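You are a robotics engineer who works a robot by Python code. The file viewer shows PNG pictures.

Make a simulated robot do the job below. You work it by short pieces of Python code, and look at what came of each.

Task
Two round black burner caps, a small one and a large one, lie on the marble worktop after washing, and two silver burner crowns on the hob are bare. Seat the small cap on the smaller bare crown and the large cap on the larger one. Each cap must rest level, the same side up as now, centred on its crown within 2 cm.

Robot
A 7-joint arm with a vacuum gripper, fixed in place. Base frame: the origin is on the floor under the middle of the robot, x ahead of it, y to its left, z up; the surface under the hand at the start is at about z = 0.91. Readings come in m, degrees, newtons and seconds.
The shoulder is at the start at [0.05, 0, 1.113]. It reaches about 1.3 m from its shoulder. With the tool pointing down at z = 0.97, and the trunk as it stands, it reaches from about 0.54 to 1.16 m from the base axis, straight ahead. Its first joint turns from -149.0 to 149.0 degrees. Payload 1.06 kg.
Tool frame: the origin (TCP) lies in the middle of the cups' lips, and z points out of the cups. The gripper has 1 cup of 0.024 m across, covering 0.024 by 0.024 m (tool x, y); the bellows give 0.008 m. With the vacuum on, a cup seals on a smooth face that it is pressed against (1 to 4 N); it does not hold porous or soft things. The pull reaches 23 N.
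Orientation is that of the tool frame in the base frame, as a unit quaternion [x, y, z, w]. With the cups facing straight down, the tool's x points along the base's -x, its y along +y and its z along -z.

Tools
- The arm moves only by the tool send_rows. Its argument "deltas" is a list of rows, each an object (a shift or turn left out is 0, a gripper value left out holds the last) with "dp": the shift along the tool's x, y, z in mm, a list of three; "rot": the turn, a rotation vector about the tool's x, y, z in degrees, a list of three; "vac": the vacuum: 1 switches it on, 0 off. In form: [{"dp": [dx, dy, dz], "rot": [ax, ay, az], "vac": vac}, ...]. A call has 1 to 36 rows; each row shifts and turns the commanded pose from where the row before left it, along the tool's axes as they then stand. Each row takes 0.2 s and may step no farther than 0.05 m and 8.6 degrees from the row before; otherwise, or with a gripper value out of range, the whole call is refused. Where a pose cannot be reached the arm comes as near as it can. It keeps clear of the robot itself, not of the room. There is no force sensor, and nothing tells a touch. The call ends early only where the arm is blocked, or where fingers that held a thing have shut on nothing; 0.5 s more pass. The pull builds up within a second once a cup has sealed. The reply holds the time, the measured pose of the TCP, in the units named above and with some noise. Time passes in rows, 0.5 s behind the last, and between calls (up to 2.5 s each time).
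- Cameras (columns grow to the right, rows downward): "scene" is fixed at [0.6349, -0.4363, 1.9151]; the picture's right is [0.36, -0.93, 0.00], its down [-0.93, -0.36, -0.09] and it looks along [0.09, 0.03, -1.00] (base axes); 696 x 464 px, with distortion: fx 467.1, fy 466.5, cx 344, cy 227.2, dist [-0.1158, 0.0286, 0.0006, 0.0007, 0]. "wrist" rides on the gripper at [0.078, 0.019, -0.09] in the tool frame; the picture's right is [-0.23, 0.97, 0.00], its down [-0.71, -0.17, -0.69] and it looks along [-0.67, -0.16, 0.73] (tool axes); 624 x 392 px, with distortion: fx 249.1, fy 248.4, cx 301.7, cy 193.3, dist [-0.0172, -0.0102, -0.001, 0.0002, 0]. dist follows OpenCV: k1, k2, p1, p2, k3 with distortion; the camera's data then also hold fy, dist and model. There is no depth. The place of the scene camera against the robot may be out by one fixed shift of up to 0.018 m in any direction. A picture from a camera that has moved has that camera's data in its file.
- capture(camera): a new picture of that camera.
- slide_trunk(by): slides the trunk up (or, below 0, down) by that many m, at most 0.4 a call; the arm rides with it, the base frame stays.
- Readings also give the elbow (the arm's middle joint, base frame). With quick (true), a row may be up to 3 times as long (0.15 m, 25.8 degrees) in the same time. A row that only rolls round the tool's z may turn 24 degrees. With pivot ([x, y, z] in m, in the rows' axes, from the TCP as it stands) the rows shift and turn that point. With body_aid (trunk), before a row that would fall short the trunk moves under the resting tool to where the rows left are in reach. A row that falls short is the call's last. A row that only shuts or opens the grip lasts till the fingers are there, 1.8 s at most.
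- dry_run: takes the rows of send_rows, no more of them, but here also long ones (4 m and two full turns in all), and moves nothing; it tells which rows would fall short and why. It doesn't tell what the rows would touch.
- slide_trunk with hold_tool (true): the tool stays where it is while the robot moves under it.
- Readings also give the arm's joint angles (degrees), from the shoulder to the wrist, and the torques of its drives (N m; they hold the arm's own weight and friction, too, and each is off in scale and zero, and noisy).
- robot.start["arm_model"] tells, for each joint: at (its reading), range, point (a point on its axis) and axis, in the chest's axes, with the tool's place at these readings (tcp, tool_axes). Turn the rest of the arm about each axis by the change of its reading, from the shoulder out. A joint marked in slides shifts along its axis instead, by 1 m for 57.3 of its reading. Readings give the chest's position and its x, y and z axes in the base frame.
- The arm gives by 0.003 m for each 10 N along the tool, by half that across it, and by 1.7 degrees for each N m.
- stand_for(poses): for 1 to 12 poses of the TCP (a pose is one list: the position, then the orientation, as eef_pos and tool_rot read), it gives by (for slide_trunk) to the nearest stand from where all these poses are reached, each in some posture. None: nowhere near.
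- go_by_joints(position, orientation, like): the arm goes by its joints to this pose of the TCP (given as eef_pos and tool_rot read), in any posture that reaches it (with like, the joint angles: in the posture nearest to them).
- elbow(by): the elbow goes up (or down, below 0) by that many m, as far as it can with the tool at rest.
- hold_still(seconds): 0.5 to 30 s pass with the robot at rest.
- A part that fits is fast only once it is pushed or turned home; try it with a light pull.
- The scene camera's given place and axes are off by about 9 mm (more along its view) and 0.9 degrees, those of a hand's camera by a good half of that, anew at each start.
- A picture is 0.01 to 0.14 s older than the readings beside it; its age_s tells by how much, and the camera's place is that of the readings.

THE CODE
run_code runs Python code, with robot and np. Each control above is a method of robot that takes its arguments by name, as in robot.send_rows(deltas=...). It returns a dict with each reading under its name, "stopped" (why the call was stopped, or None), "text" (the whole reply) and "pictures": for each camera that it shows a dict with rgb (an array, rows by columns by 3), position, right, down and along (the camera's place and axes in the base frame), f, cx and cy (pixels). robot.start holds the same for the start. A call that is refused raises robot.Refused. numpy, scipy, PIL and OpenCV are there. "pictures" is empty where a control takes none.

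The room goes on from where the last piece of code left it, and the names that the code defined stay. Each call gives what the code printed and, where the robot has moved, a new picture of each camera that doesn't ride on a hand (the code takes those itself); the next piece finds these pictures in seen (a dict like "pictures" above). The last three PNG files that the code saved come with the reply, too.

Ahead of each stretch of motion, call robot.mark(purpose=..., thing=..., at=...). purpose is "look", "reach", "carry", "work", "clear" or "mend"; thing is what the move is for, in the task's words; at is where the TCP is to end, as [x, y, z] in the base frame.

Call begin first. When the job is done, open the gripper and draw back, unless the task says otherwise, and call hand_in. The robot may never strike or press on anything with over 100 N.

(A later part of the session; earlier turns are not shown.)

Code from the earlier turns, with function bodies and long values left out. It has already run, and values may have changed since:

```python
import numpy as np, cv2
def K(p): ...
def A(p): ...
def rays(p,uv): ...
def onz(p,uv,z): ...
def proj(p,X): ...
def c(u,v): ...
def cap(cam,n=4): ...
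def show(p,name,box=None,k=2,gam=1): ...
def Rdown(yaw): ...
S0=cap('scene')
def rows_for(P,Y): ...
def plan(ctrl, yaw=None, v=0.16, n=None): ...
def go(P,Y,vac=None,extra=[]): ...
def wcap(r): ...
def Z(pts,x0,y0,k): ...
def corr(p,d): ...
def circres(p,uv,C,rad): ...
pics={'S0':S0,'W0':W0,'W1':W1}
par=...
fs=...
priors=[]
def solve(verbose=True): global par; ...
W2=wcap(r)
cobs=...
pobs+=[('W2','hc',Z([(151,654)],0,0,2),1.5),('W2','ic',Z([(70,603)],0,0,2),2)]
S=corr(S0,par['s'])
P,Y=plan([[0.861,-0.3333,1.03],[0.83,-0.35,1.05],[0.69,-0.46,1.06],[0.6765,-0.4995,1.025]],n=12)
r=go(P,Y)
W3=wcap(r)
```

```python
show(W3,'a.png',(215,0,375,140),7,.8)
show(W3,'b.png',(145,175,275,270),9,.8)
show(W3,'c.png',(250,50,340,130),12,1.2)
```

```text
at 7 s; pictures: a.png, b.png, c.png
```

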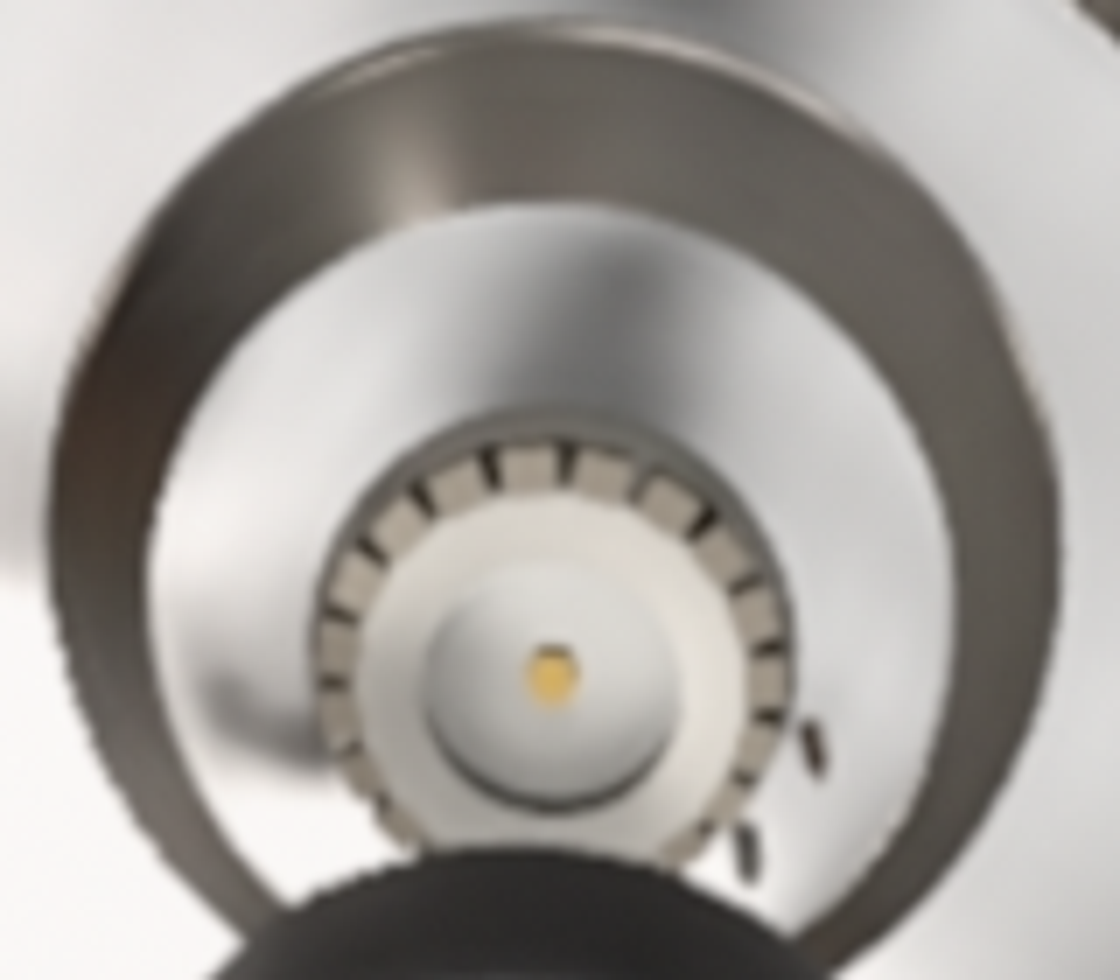

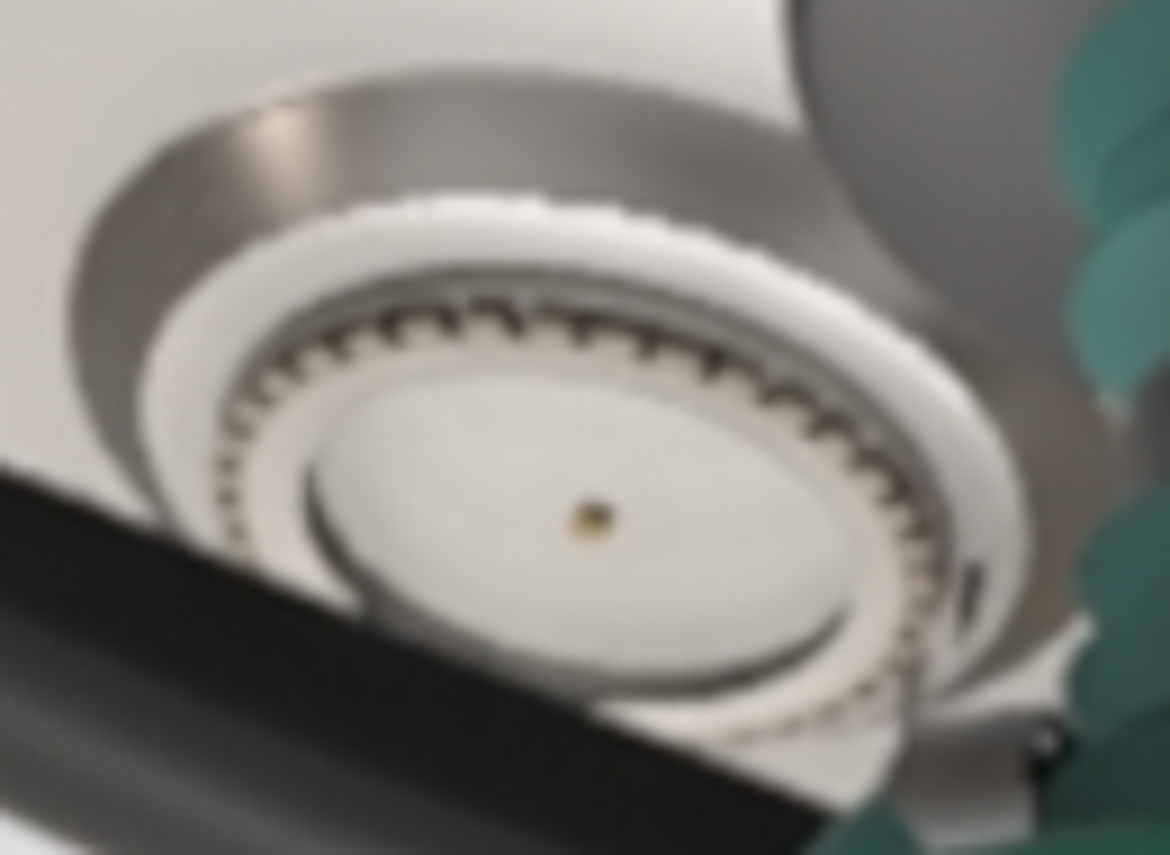

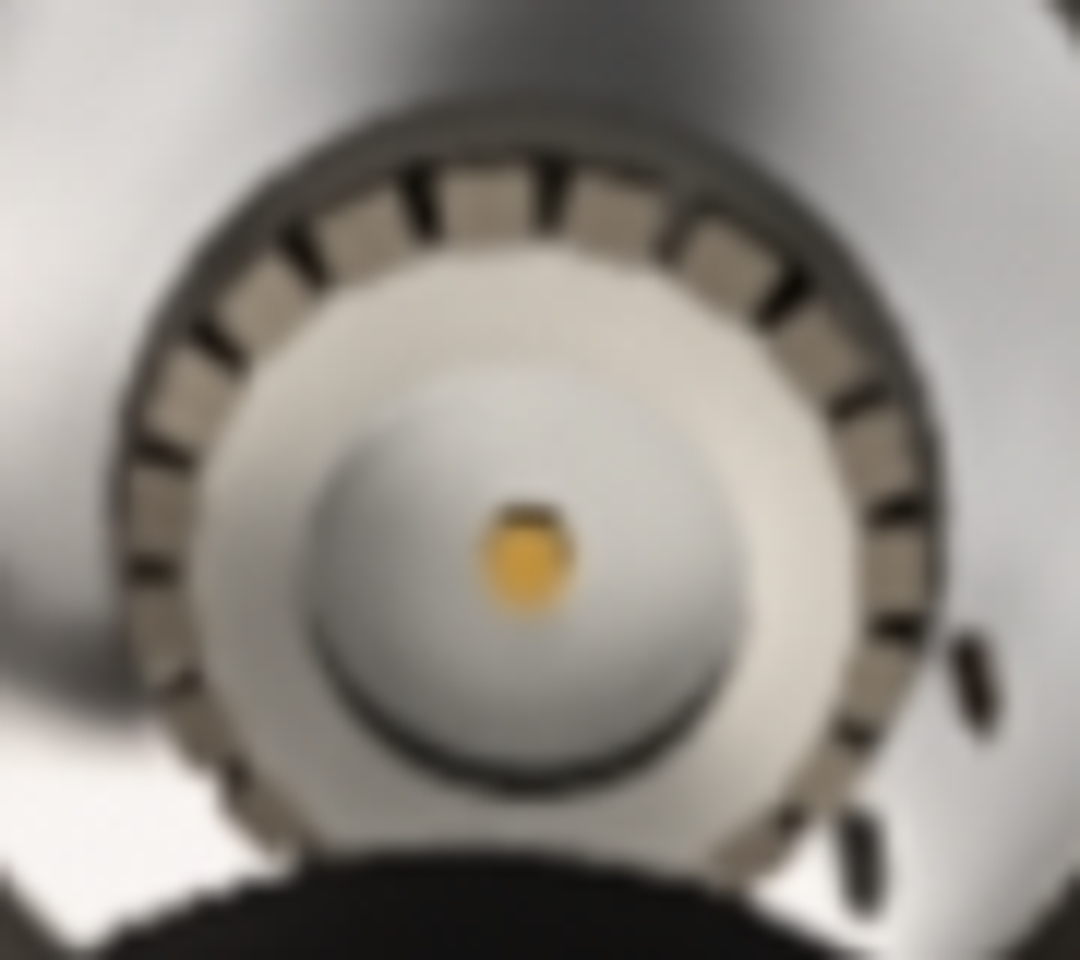

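```python
pics['W3']=W3
for n in('W0','W1','W2','W3'):
    p=pics[n]; print(n,A(p).T@(p['tcp']-p['position']))
off=np.mean([A(pics[n]).T@(pics[n]['tcp']-pics[n]['position']) for n in('W0','W1','W2','W3')],0)
for n in('W0','W1','W2','W3'):
    p=pics[n]; p['tcp']=p['position']+A(p)@off; print(p['tcp'])
par.update(cs=np.array([.6765,-.4995]),csz=np.array([.915,.925,.935,.932]),csr=np.array([.055,.043,.02]),
           cl=np.array([.815,-.639]),clz=np.array([.915,.925,.935,.932]),clr=np.array([.07,.057,.042]),
           ic2=np.array([.7,-.36,.915]),held=np.array([0,0,.002]),hb=np.array([.68,-.62,1.0]))
for nm in('cs','cl'):
    for i in range(3):
        fs[nm+str(i)]=(lambda v,nm=nm,i=i:(np.r_[v[nm],v[nm+'z'][i]],v[nm+'r'][i]))
    par[nm+'j']=np.r_[par[nm],.932]
    priors.append(lambda v,nm=nm:(v[nm+'j']-np.r_[v[nm],v[nm+'z'][3]])/.0001)
fs['held']=lambda v:(W3['tcp']+v['held'],v['small'][3])
fs['heldb']=lambda v:(W3['tcp']+v['held']-[0,0,v['th'][0]],v['small'][3])
zs=lambda pts:Z(pts,335,185,8)
cobs+=[('W3','cs0',Z([(47,520),(75,705),(160,855),(235,935),(85,340),(200,160),(370,52),(560,17),(760,70),(930,190),(1035,390),(1063,560),(1025,750),(940,885)],215,0,7),.6),
('W3','cs1',Z([(147,600),(175,750),(270,895),(185,425),(300,285),(430,217),(560,200),(700,232),(850,340),(935,490),(955,620),(915,810),(830,905)],215,0,7),.5),
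('W3','cs2',Z([(192,570),(220,720),(300,830),(220,430),(340,295),(490,247),(620,262),(740,320),(835,450),(862,570),(835,720),(740,850)],250,50,12),.5),
('S0','cs0',zs([(72,642),(291,425),(510,642),(291,860),(137,488),(446,488),(446,796),(137,796)]),.4),
('S0','cs1',zs([(123,642),(293,472),(463,642),(293,812)]),.4),
('S0','cl0',zs([(701,336),(968,68),(1236,336),(968,605)]),.3),
('S0','cl1',zs([(757,332),(978,110),(1200,332),(978,554)]),.3),
('W3','cl0',Z([(68,320),(100,215),(200,130),(340,82),(490,68),(650,85),(780,125),(100,440)],145,175,9),.5),
('W3','cl1',Z([(138,410),(175,305),(280,232),(470,192),(650,215),(820,290),(960,395),(1028,540),(990,645)],145,175,9),.5),
('W3','cl2',Z([(242,480),(290,390),(400,345),(510,338),(650,362),(770,410),(860,480),(905,590),(860,685),(740,730)],145,175,9),.8),
('W3','held',Z([(113,735),(135,820),(190,885),(260,935),(500,950),(580,910),(650,840),(682,745)],210,30,5),.5),
('W3','heldb',Z([(400,454),(300,470),(205,522),(500,473),(600,530)],210,30,5),.7)]
pobs+=[('W3','csj',Z([(527,566)],250,50,12),.5),('S0','csj',zs([(291,642)]),.3),('W3','clj',Z([(592,523)],145,175,9),.5),('S0','clj',zs([(979,331)]),.3),
('W3','ic2',Z([(940,182)],0,0,2),2),('S0','ic2',np.array([c(546,476)]),.7),('W3','hb',Z([(163,438)],0,0,2),3),('S0','hb',zs([(802,820)]),1)]
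solve()
```

```text
W0 [-0.00103898 -0.00054724  0.1212937 ]
W1 [ 0.00082337 -0.0015646   0.12087771]
W2 [ 0.00020696 -0.00160556  0.12061354]
W3 [ 0.0001596  -0.00066322  0.11924589]
[ 0.92434286 -0.16523241  1.16230028]
[ 0.85628855 -0.33698832  1.00059102]
[ 0.86133991 -0.33172784  0.92114349]
[ 0.67620675 -0.50015249  1.02240038]
w [ 0.0056  0.0026  0.0043  0.0017  0.0061 -0.009 ] +- [0.0002 0.0003 0.0009 0.0026 0.0015 0.0016]
s [ 0.0063 -0.0031  0.0207 -0.0034  0.0118  0.0046] +- [0.0045 0.005  0.0015 0.0051 0.0048 0.0018]
small [ 0.8621 -0.3321  0.9219  0.026 ] +- [0.0007 0.0003 0.0009 0.0001]
th [0.0143] +- [0.0005]
hc [ 1.0143 -0.6197  0.9154] +- [0.0015 0.0019 0.0016]
ic [ 0.9559 -0.6117  0.9146] +- [0.0013 0.0017 0.0016]
comp [0.0042] +- [0.0003]
cs [ 0.6758 -0.5002] +- [0.0007 0.0003]
csz [0.9058 0.9158 0.9251 0.9188] +- [0.0015 0.0014 0.0013 0.0016]
csr [0.0578 0.0446 0.0213] +- [0.0003 0.0002 0.0002]
cl [ 0.8169 -0.6427] +- [0.0009 0.0006]
clz [0.9068 0.9161 0.9244 0.9184] +- [0.0012 0.0012 0.0012 0.0014]
clr [0.0724 0.0596 0.0441] +- [0.0003 0.0002 0.0004]
ic2 [ 0.7054 -0.3642  0.9116] +- [0.0016 0.0016 0.004 ]
held [ 0.0006  0.0001 -0.0004] +- [0.0007 0.0003 0.0009]
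hb [ 0.6755 -0.62    1.0203] +- [0.0015 0.0021 0.0025]
csj [ 0.6758 -0.5002  0.9188] +- [0.0007 0.0003 0.0016]
clj [ 0.8169 -0.6427  0.9184] +- [0.0009 0.0006 0.0014]
W1 small 1.16; W1 small 0.86; W1 smallb 0.56; W0 small 0.42; W0 smallb 0.33; S0 small 0.3; W1 cup1 0.28; S0 cup0 0.17; W2 small 0.96; W2 smallb 0.75; W2 cup2 0.37; W3 cs0 0.32; W3 cs1 0.34; W3 cs2 0.26; S0 cs0 0.17; S0 cs1 0.09; S0 cl0 0.13; S0 cl1 0.14; W3 cl0 0.25; W3 cl1 0.42; W3 cl2 0.21; W3 held 0.64; W3 heldb 0.4; W0 hc 1.38; W1 hc 0.4; S0 hc 0.44; W0 ic 0.47; W1 ic 1.32; S0 ic 0.11; W2 hc 1.16; W2 ic 0.94; W3 csj 0.08; S0 csj 0.22; W3 clj 0.09; S0 clj 0.19; W3 ic2 1.13; S0 ic2 0.45; W3 hb 0.54; S0 hb 0.23;
at 7 s; pictures: none, as the robot has not moved
```

```python
robot.mark(purpose='carry',thing='small burner cap',at=[0.6754,-0.5,0.9385])
P,Y=plan([[0.6754,-0.5,0.99],[0.6754,-0.5,0.9385]],n=7)
r=go(P,Y)
W4=wcap(r); show(W4,'w4.png'); show(W4,'a.png',(180,70,400,260),5,.7)
print(W4['position']+A(W4)@off)
```

```text
None {'p': array([ 0.6754, -0.5   ,  0.9385]), 'yaw': 0.0}
clock: 8.3
eef_pos: [0.6735, -0.4993, 0.9423]
tool_rot: [-0.001, 1.0, 0.0, -0.001]
joint angles: [38.7, 91.5, 8.4, 10.0, 0.0, -91.5, -38.7]
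joint torques: [0.07, -2.74, 3.05, 2.16, -0.2, 0.4, 0.24]
elbow: [0.5945, -0.4372, 1.1338]
joints allow a turn about the tool's z of: [210.0, -130.0]
trunk travel left (down, up): [-0.608, 0.102]
chest position: [0.0001, -0.0, 1.1135]
chest axes: [[1.0, 0.0, 0.0006], [0.0, 1.0, -0.0005], [-0.0006, 0.0005, 1.0]]
[ 0.67365479 -0.49980048  0.94075976]
at 8 s; pictures: scene, w4.png, a.png
```

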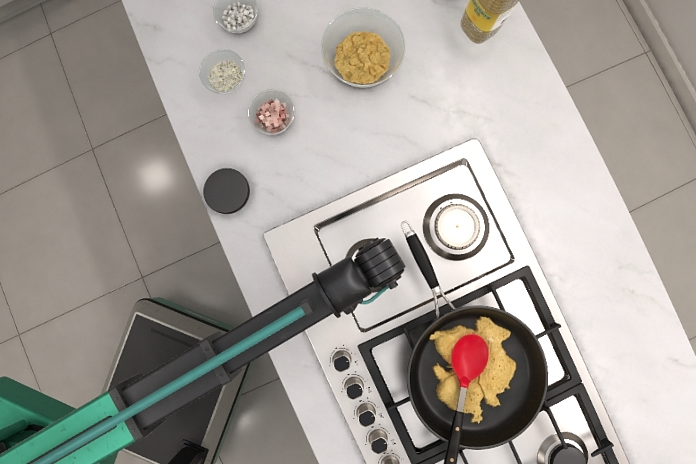

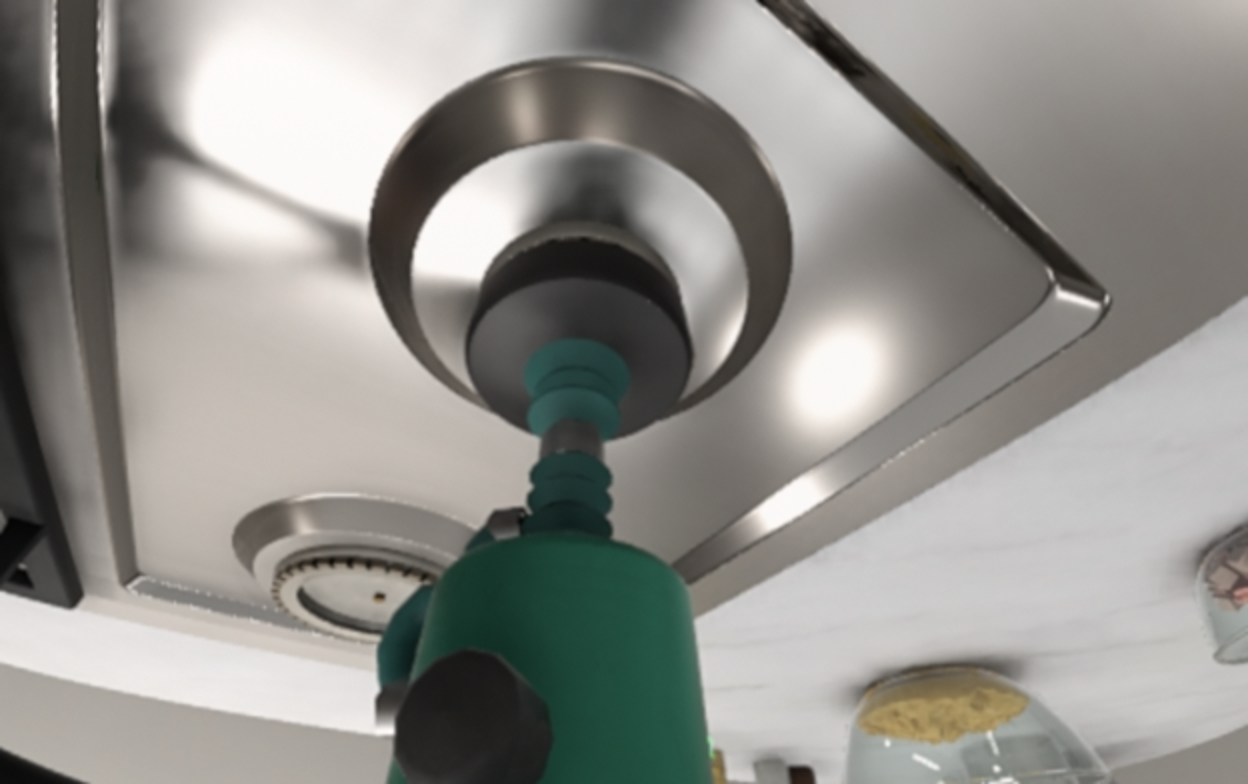

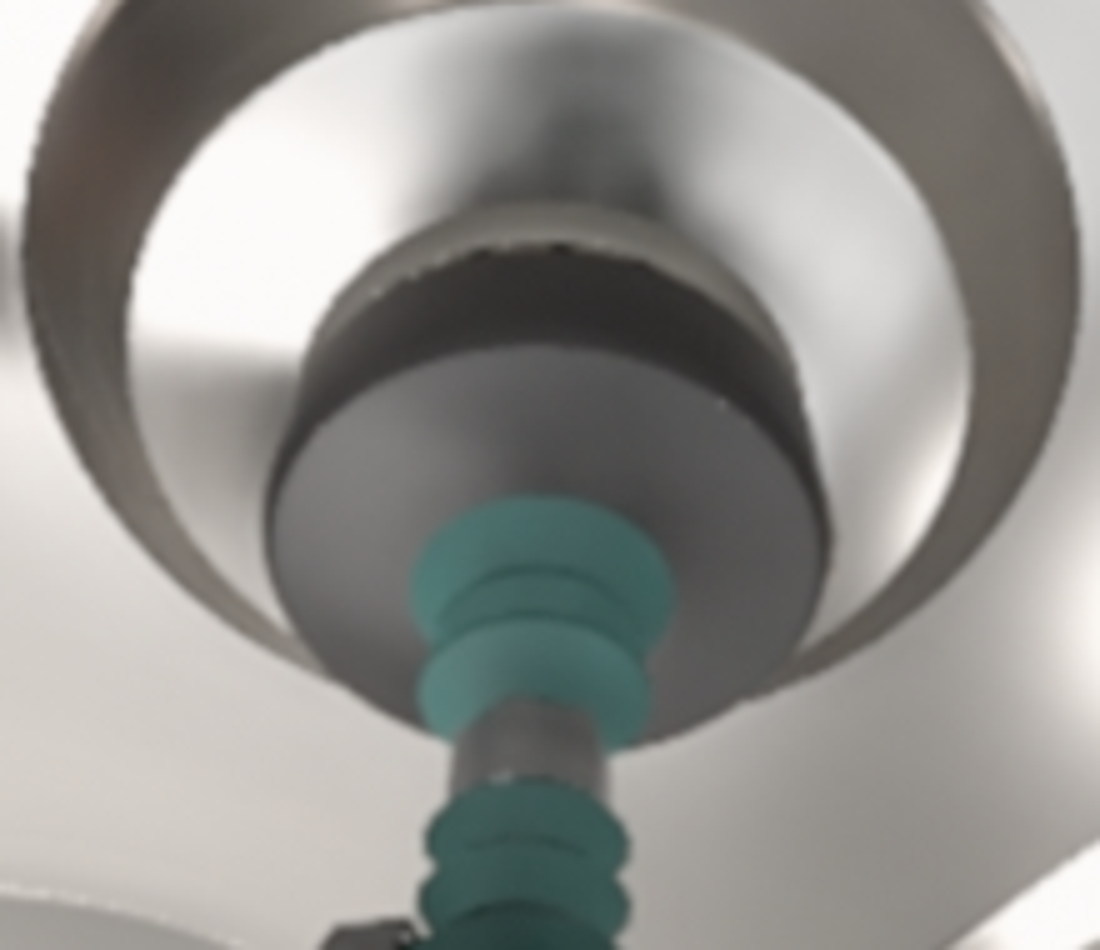

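```python
W4=cap('wrist',8); W4['tcp']=W4['position']+A(W4)@off; print(W4['tcp'])
pics['W4']=W4
par['held4']=np.zeros(3)
fs['held4']=lambda v:(np.r_[v['cs'],v['csz'][2]]+v['held4'],v['small'][3])
par['held4'][2]=.014
z4=lambda pts:Z(pts,180,70,5)
cobs+=[('W4','cs0',z4([(21,250),(45,390),(130,530),(240,630),(55,80),(1081,290),(1050,450),(950,585),(830,668),(1040,100)]),.6),
('W4','cs0',Z([(580,55)],0,0,2),.8),
('W4','cs1',z4([(127,340),(160,480),(250,605),(165,200),(290,70),(420,17),(740,45),(880,150),(955,280),(972,390),(930,530),(840,630)]),.5),
('W4','held4',z4([(264,530),(285,620),(350,692),(410,730),(660,742),(730,706),(800,640),(832,545)]),.5)]
pobs+=[('W4','clj',Z([(379,598)],0,0,2),.7),('W4','ic2',Z([(1082,297)],0,0,2),3),('W4','ic',Z([(133,584)],0,0,2),2)]
solve()
a=np.hstack([p['rgb'][100:270,220:360] for p in(W2,W3,W4)])
show({'rgb':a},'a.png',None,4,.55)
show(seen['scene'],'b.png',(300,200,480,340),6)
```

```text
[ 0.67365479 -0.49980048  0.94075976]
w [ 0.0054  0.0035  0.0043  0.0097  0.0076 -0.013 ] +- [0.0002 0.0002 0.0009 0.0016 0.0013 0.0012]
s [ 0.0131 -0.0052  0.0193 -0.0066  0.0042  0.0025] +- [0.0044 0.005  0.0015 0.0052 0.0047 0.0017]
small [ 0.8607 -0.3318  0.923   0.0258] +- [0.0006 0.0003 0.0008 0.0001]
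th [0.0135] +- [0.0005]
hc [ 1.0138 -0.6182  0.9144] +- [0.0015 0.0018 0.0016]
ic [ 0.9561 -0.6132  0.9119] +- [0.0014 0.0021 0.0019]
comp [0.0042] +- [0.0003]
cs [ 0.6744 -0.5002] +- [0.0006 0.0002]
csz [0.9071 0.9168 0.9264 0.92  ] +- [0.0009 0.0009 0.0011 0.0014]
csr [0.0578 0.0444 0.0211] +- [0.0002 0.0002 0.0001]
cl [ 0.8163 -0.6419] +- [0.0009 0.0006]
clz [0.9062 0.9154 0.9236 0.9182] +- [0.0011 0.0011 0.0011 0.0011]
clr [0.0723 0.0595 0.0439] +- [0.0003 0.0002 0.0004]
ic2 [ 0.7036 -0.3632  0.9108] +- [0.0014 0.0015 0.0027]
held [-0.0004  0.0004  0.0004] +- [0.0007 0.0003 0.0009]
hb [ 0.6757 -0.6204  1.0201] +- [0.0015 0.0021 0.0025]
csj [ 0.6744 -0.5002  0.92  ] +- [0.0006 0.0003 0.0014]
clj [ 0.8162 -0.6419  0.9182] +- [0.0009 0.0006 0.0011]
held4 [-0.0022  0.001   0.0151] +- [0.0007 0.0003 0.001 ]
W1 small 1.35; W1 small 1.1; W1 smallb 0.79; W0 small 0.27; W0 smallb 0.23; S0 small 0.42; W1 cup1 0.26; S0 cup0 0.17; W2 small 0.84; W2 smallb 0.81; W2 cup2 0.36; W3 cs0 0.58; W3 cs1 0.35; W3 cs2 0.3; S0 cs0 0.19; S0 cs1 0.11; S0 cl0 0.16; S0 cl1 0.16; W3 cl0 0.26; W3 cl1 0.36; W3 cl2 0.21; W3 held 0.58; W3 heldb 0.37; W4 cs0 0.83; W4 cs0 1.87; W4 cs1 0.32; W4 held4 0.45; W0 hc 1.27; W1 hc 0.51; S0 hc 0.58; W0 ic 0.04; W1 ic 1.65; S0 ic 0.71; W2 hc 1.48; W2 ic 2.26; W3 csj 0.04; S0 csj 0.2; W3 clj 0.26; S0 clj 0.17; W3 ic2 0.2; S0 ic2 0.71; W3 hb 0.96; S0 hb 0.43; W4 clj 0.49; W4 ic2 2.35; W4 ic 142.02;
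at 8 s; pictures: a.png, b.png
```

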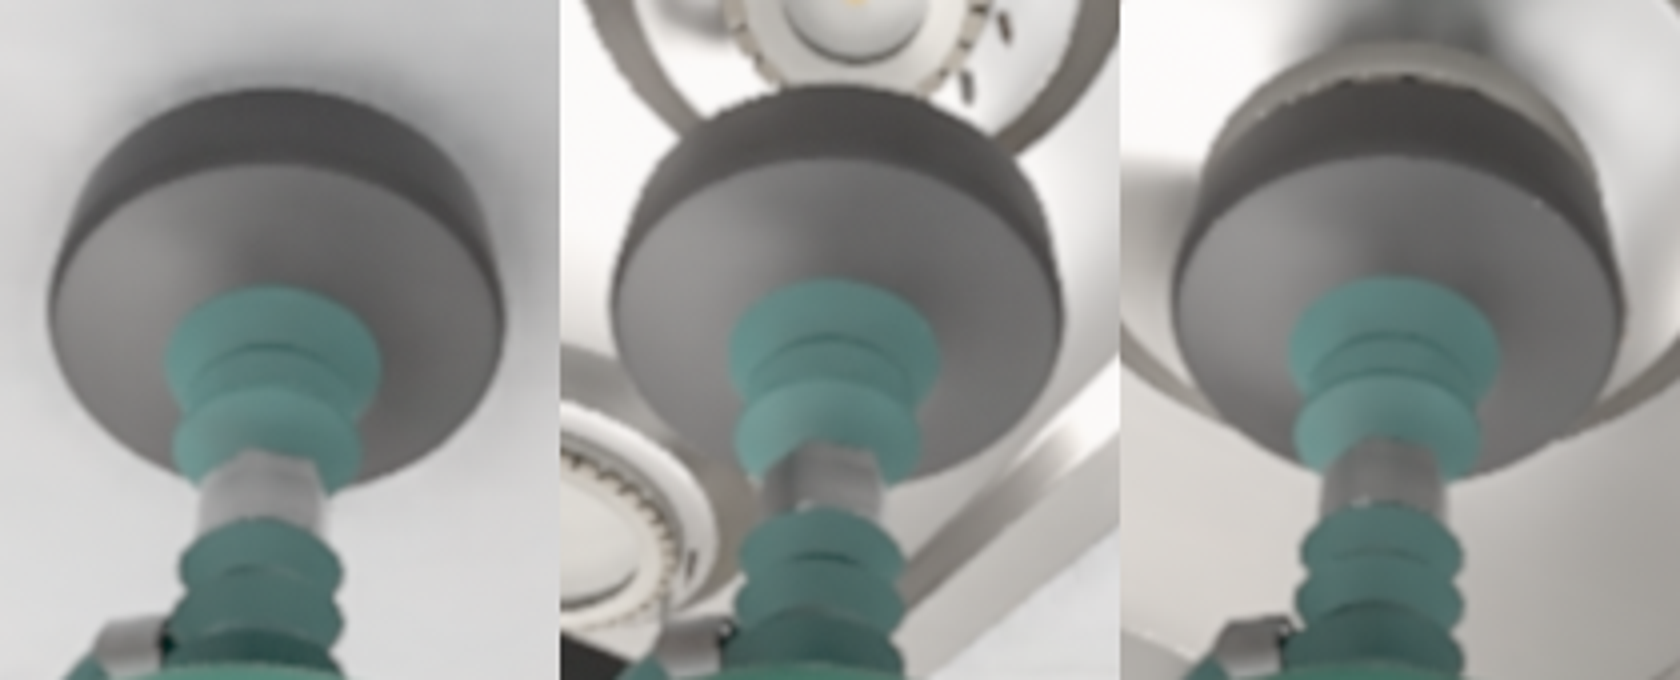

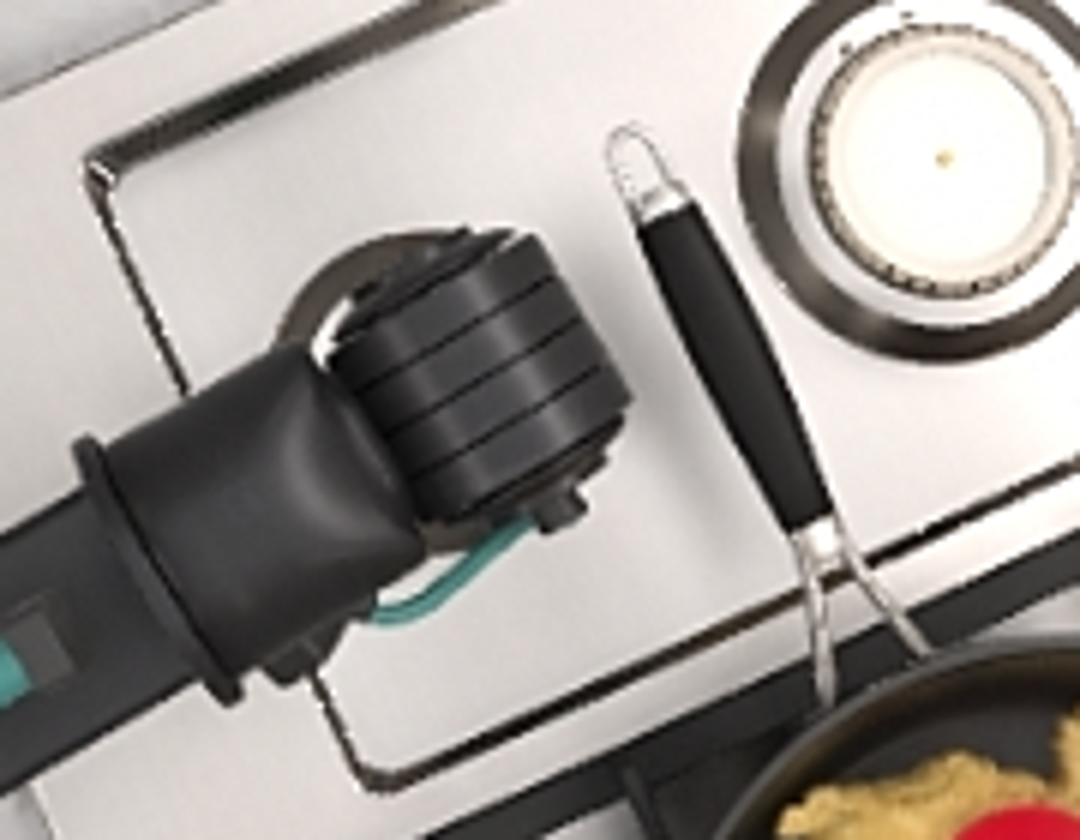

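```python
pobs=[o for o in pobs if o[:2]!=('W4','ic')]
solve(False)
robot.mark(purpose='carry',thing='small burner cap',at=[0.6754,-0.5,0.937])
r=go(np.array([[0.6754,-0.5,0.937]]),[0.],extra=[{},{'vac':0}])
W5=wcap(r)
a=np.hstack([p['rgb'][100:270,220:360] for p in(W4,W5)]); show({'rgb':a},'a.png',None,4,.55)
S=corr(S0,par['s']); C3=corr(W3,par['w'])
d=rays(S,zs([(802,820),(607,408)])); n=np.cross(d[0],d[1])
for uv in [(163,438),(300,508),(440,553),(290,535),(350,560),(425,583)]:
    e=rays(C3,Z([uv],0,0,2))[0]; t=(S['position']-C3['position'])@n/(e@n); print(uv,C3['position']+t*e)
print('tip',onz(S,zs([(555,285)]),1.04),'pan',onz(S,[(478,378),(549,378)],1.0))
show(S0,'b.png',(195,160,260,220),14,.6)
```

```text
w [ 0.0054  0.0036  0.0043  0.01    0.0076 -0.0131] +- [0.0002 0.0002 0.0009 0.0016 0.0013 0.0012]
s [ 0.014  -0.0058  0.0192 -0.0073  0.0032  0.0021] +- [0.0045 0.0051 0.0015 0.0052 0.0047 0.0017]
small [ 0.8607 -0.3317  0.9231  0.0258] +- [0.0006 0.0003 0.0008 0.0001]
th [0.0135] +- [0.0005]
hc [ 1.0137 -0.618   0.9145] +- [0.0015 0.0018 0.0016]
ic [ 0.9553 -0.6103  0.9144] +- [0.0013 0.0017 0.0016]
comp [0.0042] +- [0.0003]
cs [ 0.6744 -0.5002] +- [0.0006 0.0002]
csz [0.9071 0.9168 0.9264 0.92  ] +- [0.0009 0.0009 0.0011 0.0014]
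csr [0.0577 0.0444 0.0211] +- [0.0002 0.0002 0.0001]
cl [ 0.8162 -0.6418] +- [0.0009 0.0006]
clz [0.9062 0.9154 0.9236 0.9182] +- [0.0011 0.0011 0.0011 0.0011]
clr [0.0723 0.0595 0.0439] +- [0.0003 0.0002 0.0004]
ic2 [ 0.7035 -0.3632  0.9108] +- [0.0014 0.0015 0.0027]
held [-0.0005  0.0004  0.0005] +- [0.0007 0.0003 0.0009]
hb [ 0.6758 -0.6205  1.0201] +- [0.0015 0.0021 0.0025]
csj [ 0.6744 -0.5002  0.92  ] +- [0.0006 0.0003 0.0014]
clj [ 0.8162 -0.6418  0.9182] +- [0.0009 0.0006 0.0011]
held4 [-0.0022  0.001   0.0151] +- [0.0007 0.0003 0.001 ]
None {'p': array([ 0.6754, -0.5   ,  0.937 ]), 'yaw': 0.0}
clock: 9.4
eef_pos: [0.6749, -0.5001, 0.9391]
tool_rot: [-0.001, 1.0, -0.001, 0.0]
joint angles: [38.7, 91.3, 8.4, 10.0, 0.0, -91.1, -38.7]
joint torques: [-2.22, 16.21, 2.55, 0.73, -0.24, -0.13, 0.33]
elbow: [0.5964, -0.4372, 1.128]
joints allow a turn about the tool's z of: [210.0, -130.0]
trunk travel left (down, up): [-0.608, 0.102]
chest position: [0.0005, -0.0004, 1.1132]
chest axes: [[1.0, -0.0001, 0.0003], [0.0001, 1.0, -0.0002], [-0.0003, 0.0002, 1.0]]
(163, 438) [ 0.67609355 -0.61963298  1.02053073]
(300, 508) [ 0.703134   -0.5898268   1.02956064]
(440, 553) [ 0.73247887 -0.55936707  1.03121071]
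(290, 535) [ 0.70276924 -0.58806702  1.03877729]
(350, 560) [ 0.7143322  -0.57561021  1.04139103]
(425, 583) [ 0.72949671 -0.55982438  1.04243897]
tip [[ 0.76960459 -0.52124905  1.04      ]] pan [[ 0.54154327 -0.76391485  1.        ]
 [ 0.5882445  -0.89677349  1.        ]]
at 9 s; pictures: scene, a.png, b.png
```

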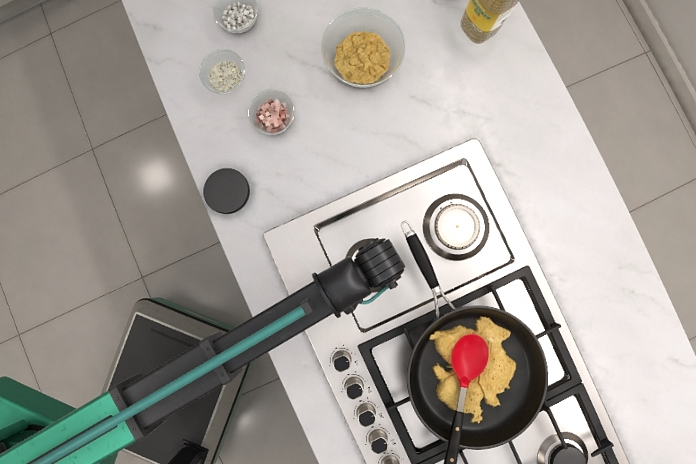

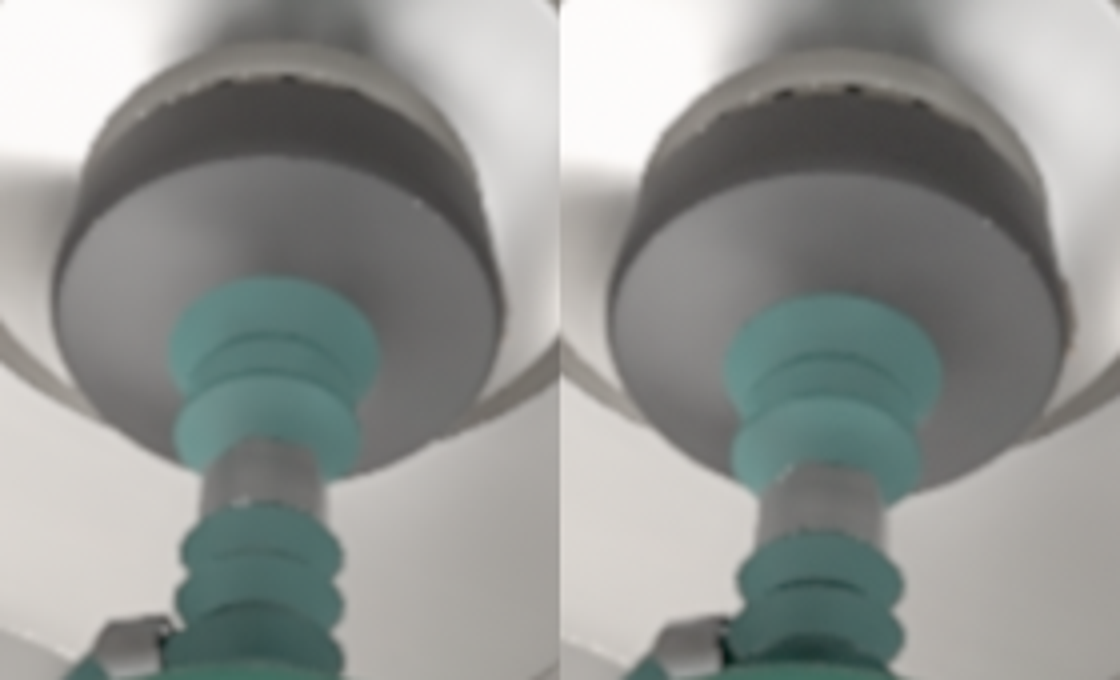

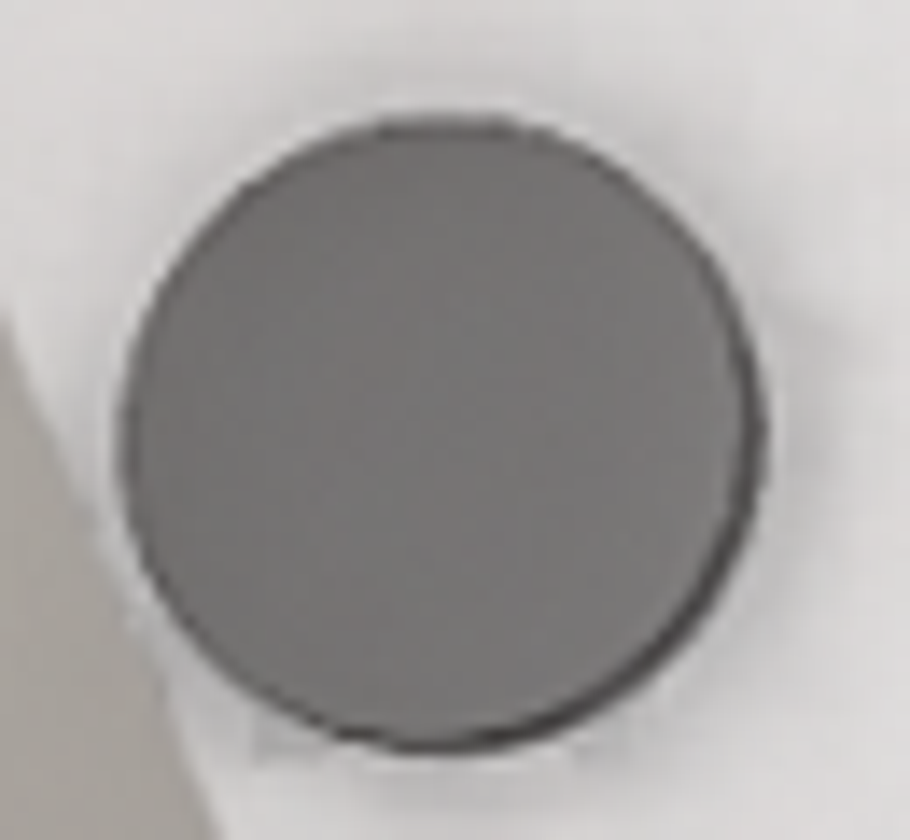

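```python
L=onz(S,Z([(432,430)],195,160,14),.9225)[0]; print(L)
P,Y=plan([[0.6754,-0.5,1.04],[0.68,-0.47,1.05],[L[0]-.005,L[1]-.04,1.06],[L[0],L[1],1.0]],yaw=60,n=14)
Y=60*(1-np.cos(np.pi*np.clip((np.arange(1,15)-2)/12,0,1)))/2
print(np.round(np.c_[P,Y],3)); print(np.linalg.norm(np.diff(P,axis=0),axis=1).max(),np.diff(Y).max())
print(robot.dry_run(deltas=rows_for(P,Y))['text'])
```

```text
[ 0.71190808 -0.15546765  0.9225    ]
[[ 0.675 -0.5    0.942  0.   ]
 [ 0.675 -0.499  0.958  0.   ]
 [ 0.676 -0.495  0.982  1.022]
 [ 0.678 -0.478  1.01   4.019]
 [ 0.682 -0.444  1.029  8.787]
 [ 0.686 -0.401  1.039 15.   ]
 [ 0.691 -0.355  1.042 22.235]
 [ 0.696 -0.308  1.042 30.   ]
 [ 0.7   -0.264  1.038 37.765]
 [ 0.704 -0.225  1.032 45.   ]
 [ 0.708 -0.193  1.024 51.213]
 [ 0.71  -0.171  1.014 55.981]
 [ 0.712 -0.159  1.004 58.978]
 [ 0.712 -0.155  1.    60.   ]]
0.04661425672886737 7.7645713530756275
every row is in reach
at 9 s; pictures: scene
```

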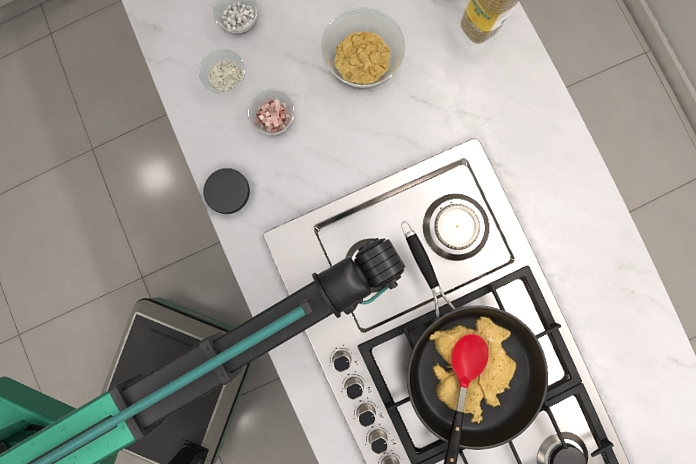

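```python
robot.mark(purpose='reach',thing='large burner cap',at=[float(L[0]),float(L[1]),0.92])
r=go(P,Y)
W6=wcap(r); W6['tcp']=W6['position']+A(W6)@off; S6=cap('scene')
show(W6,'w6.png'); show(W6,'a.png',(205,25,385,205),6,.6); show(S6,'b.png',(335,185,500,300),8)
```

```text
None {'p': array([ 0.71190808, -0.15546765,  1.        ]), 'yaw': 60.0}
clock: 12.8
eef_pos: [0.7131, -0.1558, 1.0005]
tool_rot: [-0.5, 0.866, 0.0, -0.001]
joint angles: [13.2, 96.7, 5.2, 6.6, -0.1, -96.8, -73.2]
joint torques: [-1.53, 18.02, 6.11, 3.16, -0.08, -0.2, 0.41]
elbow: [0.6155, -0.1334, 1.1821]
joints allow a turn about the tool's z of: [240.0, -100.0]
trunk travel left (down, up): [-0.608, 0.102]
chest position: [0.0006, -0.0005, 1.1133]
chest axes: [[1.0, 0.0, 0.0], [0.0, 1.0, 0.0], [0.0, 0.0, 1.0]]
at 13 s; pictures: scene, w6.png, a.png, b.png
```

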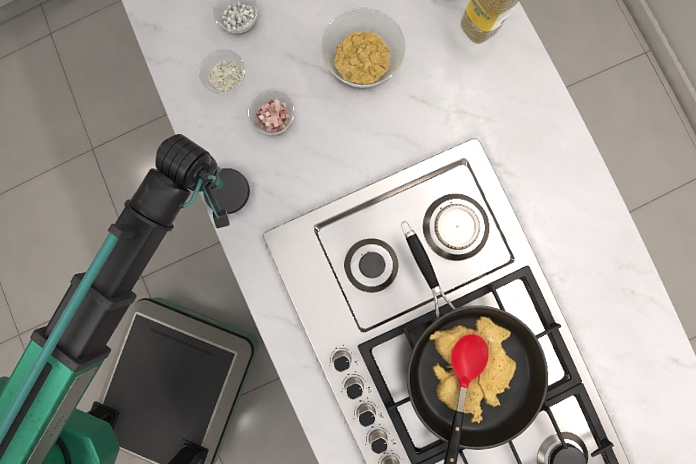

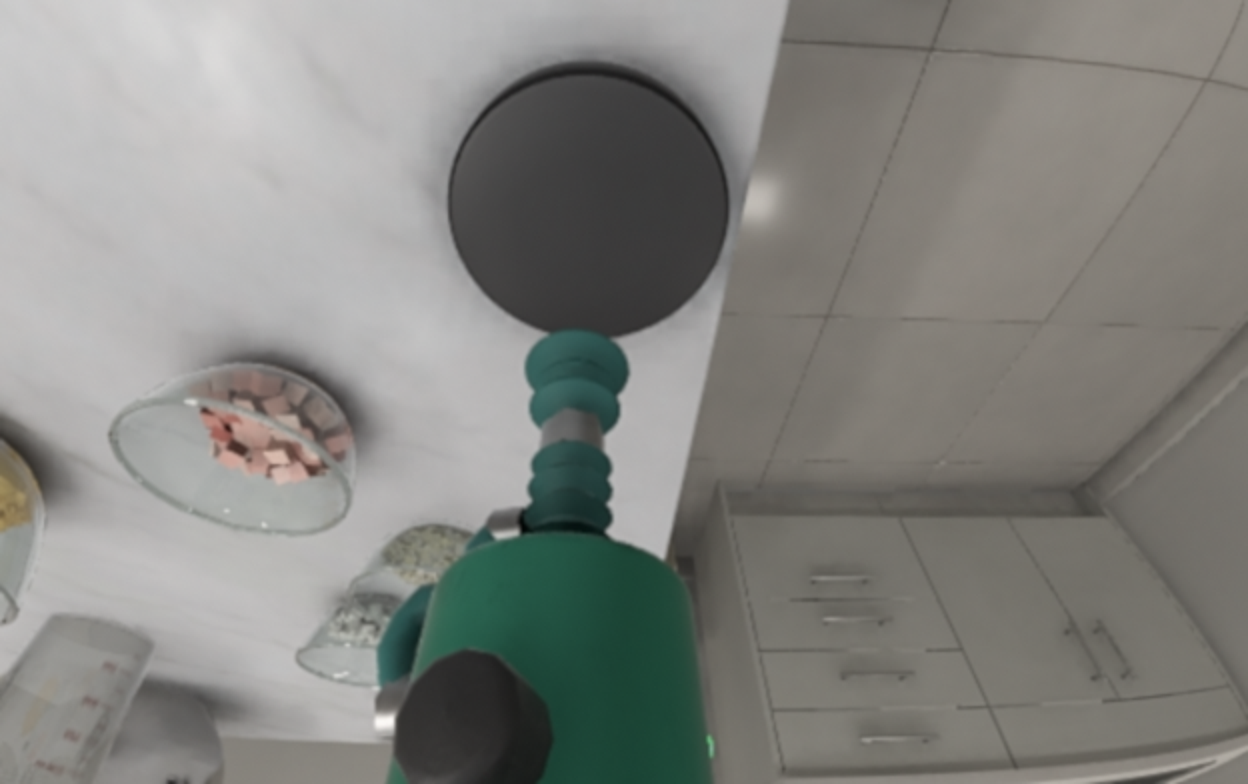

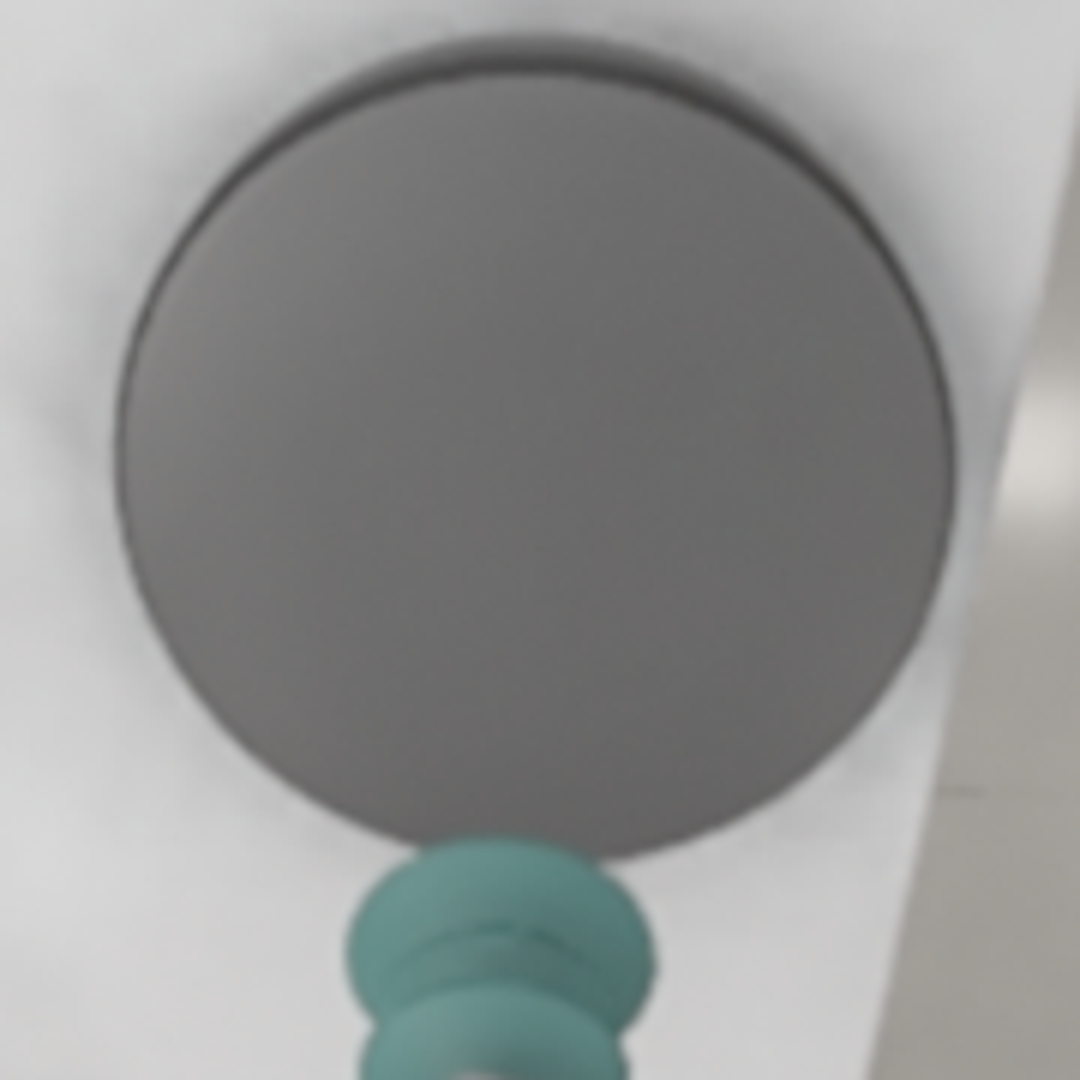

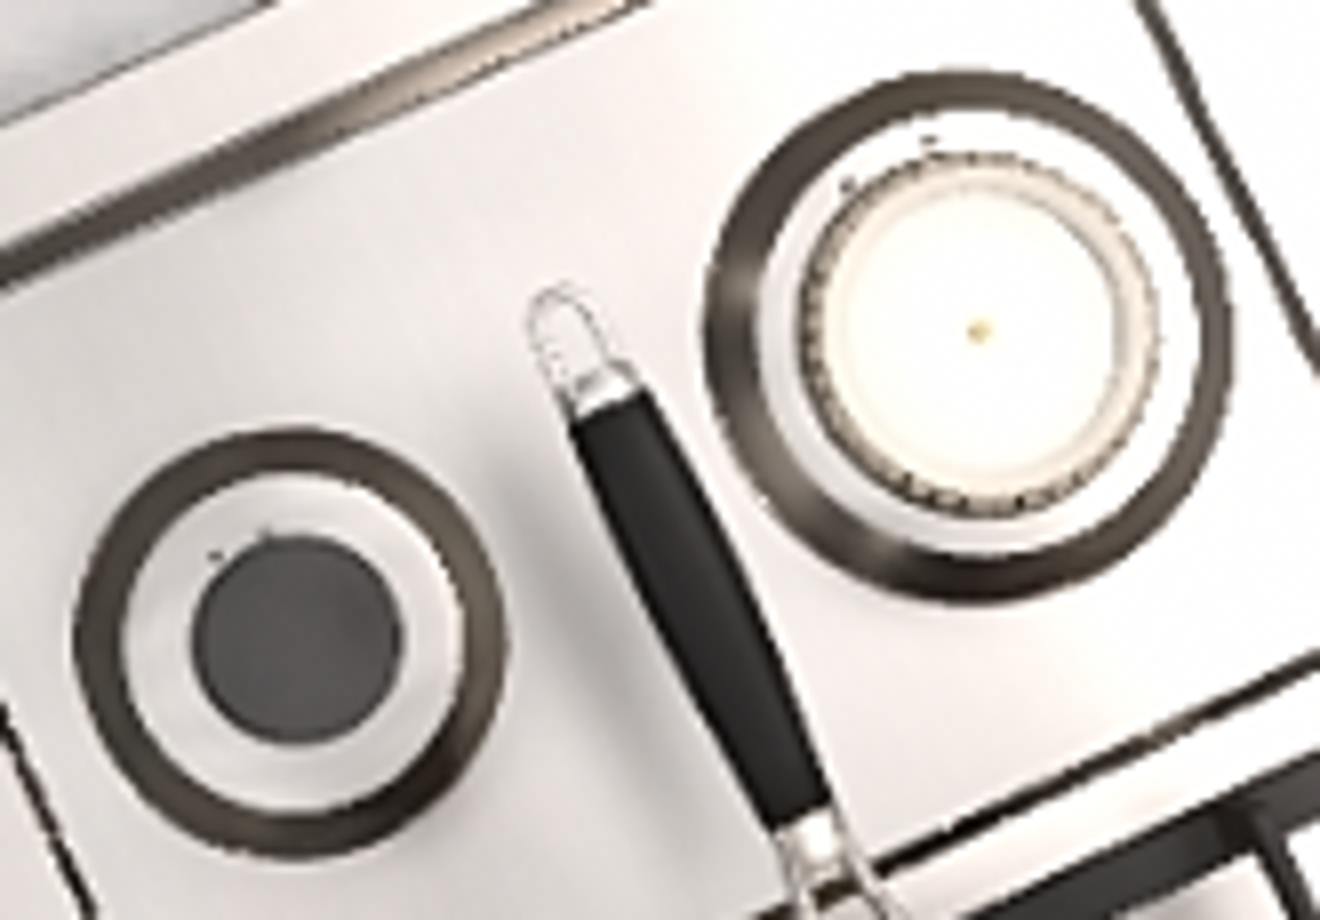

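```python
pics['W6']=W6
par['large']=np.r_[L,.048]; par['thl']=np.array([.014])
fs['large']=lambda v:(v['large'][:3],v['large'][3]); fs['largeb']=lambda v:(v['large'][:3]-[0,0,v['thl'][0]],v['large'][3])
cobs+=[('W6','large',Z([(112,450),(135,590),(200,710),(300,800),(400,847),(640,860),(760,812),(870,715),(940,590),(959,475)],205,25,6),.5),
('W6','largeb',Z([(535,32),(400,55),(290,118),(680,60),(790,130)],205,25,6),.8),
('S0','large',Z([(113,435),(435,112),(205,210),(650,190),(205,660),(320,730)],195,160,14),.4)]
solve(False)
```

```text
w [ 0.0054  0.0036  0.0039  0.0099  0.0077 -0.013 ] +- [0.0002 0.0002 0.0008 0.0015 0.0013 0.0011]
s [ 0.0139 -0.0038  0.019  -0.0053  0.0031  0.0032] +- [0.0027 0.0047 0.001  0.0049 0.0027 0.0014]
small [ 0.8605 -0.3317  0.9234  0.0258] +- [0.0005 0.0002 0.0007 0.0001]
th [0.0135] +- [0.0005]
hc [ 1.0136 -0.6181  0.9147] +- [0.0015 0.0018 0.0016]
ic [ 0.9552 -0.6104  0.9146] +- [0.0012 0.0016 0.0016]
comp [0.0042] +- [0.0003]
cs [ 0.6742 -0.5001] +- [0.0005 0.0002]
csz [0.9074 0.9171 0.9267 0.9203] +- [0.0009 0.0008 0.001  0.0014]
csr [0.0577 0.0444 0.0211] +- [0.0002 0.0002 0.0001]
cl [ 0.8159 -0.6417] +- [0.0008 0.0005]
clz [0.9066 0.9159 0.924  0.9186] +- [0.0011 0.0011 0.0011 0.0011]
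clr [0.0723 0.0595 0.0438] +- [0.0003 0.0002 0.0004]
ic2 [ 0.7034 -0.3629  0.9109] +- [0.0014 0.0015 0.0027]
held [-0.0007  0.0005  0.0007] +- [0.0006 0.0003 0.0008]
hb [ 0.6754 -0.6202  1.0205] +- [0.0015 0.0021 0.0025]
csj [ 0.6742 -0.5     0.9203] +- [0.0005 0.0002 0.0014]
clj [ 0.8159 -0.6417  0.9186] +- [0.0008 0.0005 0.0011]
held4 [-0.0022  0.001   0.0151] +- [0.0007 0.0003 0.001 ]
large [ 0.7128 -0.1539  0.9231  0.0485] +- [0.0006 0.0006 0.0016 0.0005]
thl [0.0111] +- [0.0032]
at 13 s; pictures: none, as the robot has not moved
```

```python
robot.mark(purpose='reach',thing='large burner cap',at=[0.7128,-0.1542,0.9195])
P,Y=plan([[0.7128,-0.1542,0.97],[0.7128,-0.1542,0.9195]],n=6)
r=go(P,Y,vac={5:1},extra=[{'vac':1}]*2)
W7=wcap(r); W7['tcp']=W7['position']+A(W7)@off; print(W7['tcp']); show(W7,'a.png',(160,60,420,270),4,.6)
```

```text
None {'p': array([ 0.7128, -0.1542,  0.9195]), 'yaw': 60.0}
clock: 14.5
eef_pos: [0.7124, -0.1544, 0.9207]
tool_rot: [-0.5, 0.866, 0.001, -0.001]
joint angles: [13.0, 90.0, 5.1, 6.4, -0.1, -90.2, -73.0]
joint torques: [-0.8, -1.73, 1.34, 0.76, -0.12, -0.07, 0.37]
elbow: [0.6152, -0.1296, 1.1133]
joints allow a turn about the tool's z of: [240.0, -100.0]
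trunk travel left (down, up): [-0.608, 0.102]
chest position: [0.0004, -0.0004, 1.1133]
chest axes: [[1.0, 0.0, 0.0003], [0.0, 1.0, -0.0001], [-0.0003, 0.0001, 1.0]]
[ 0.71243489 -0.15128442  0.92095415]
at 15 s; pictures: scene, a.png
```

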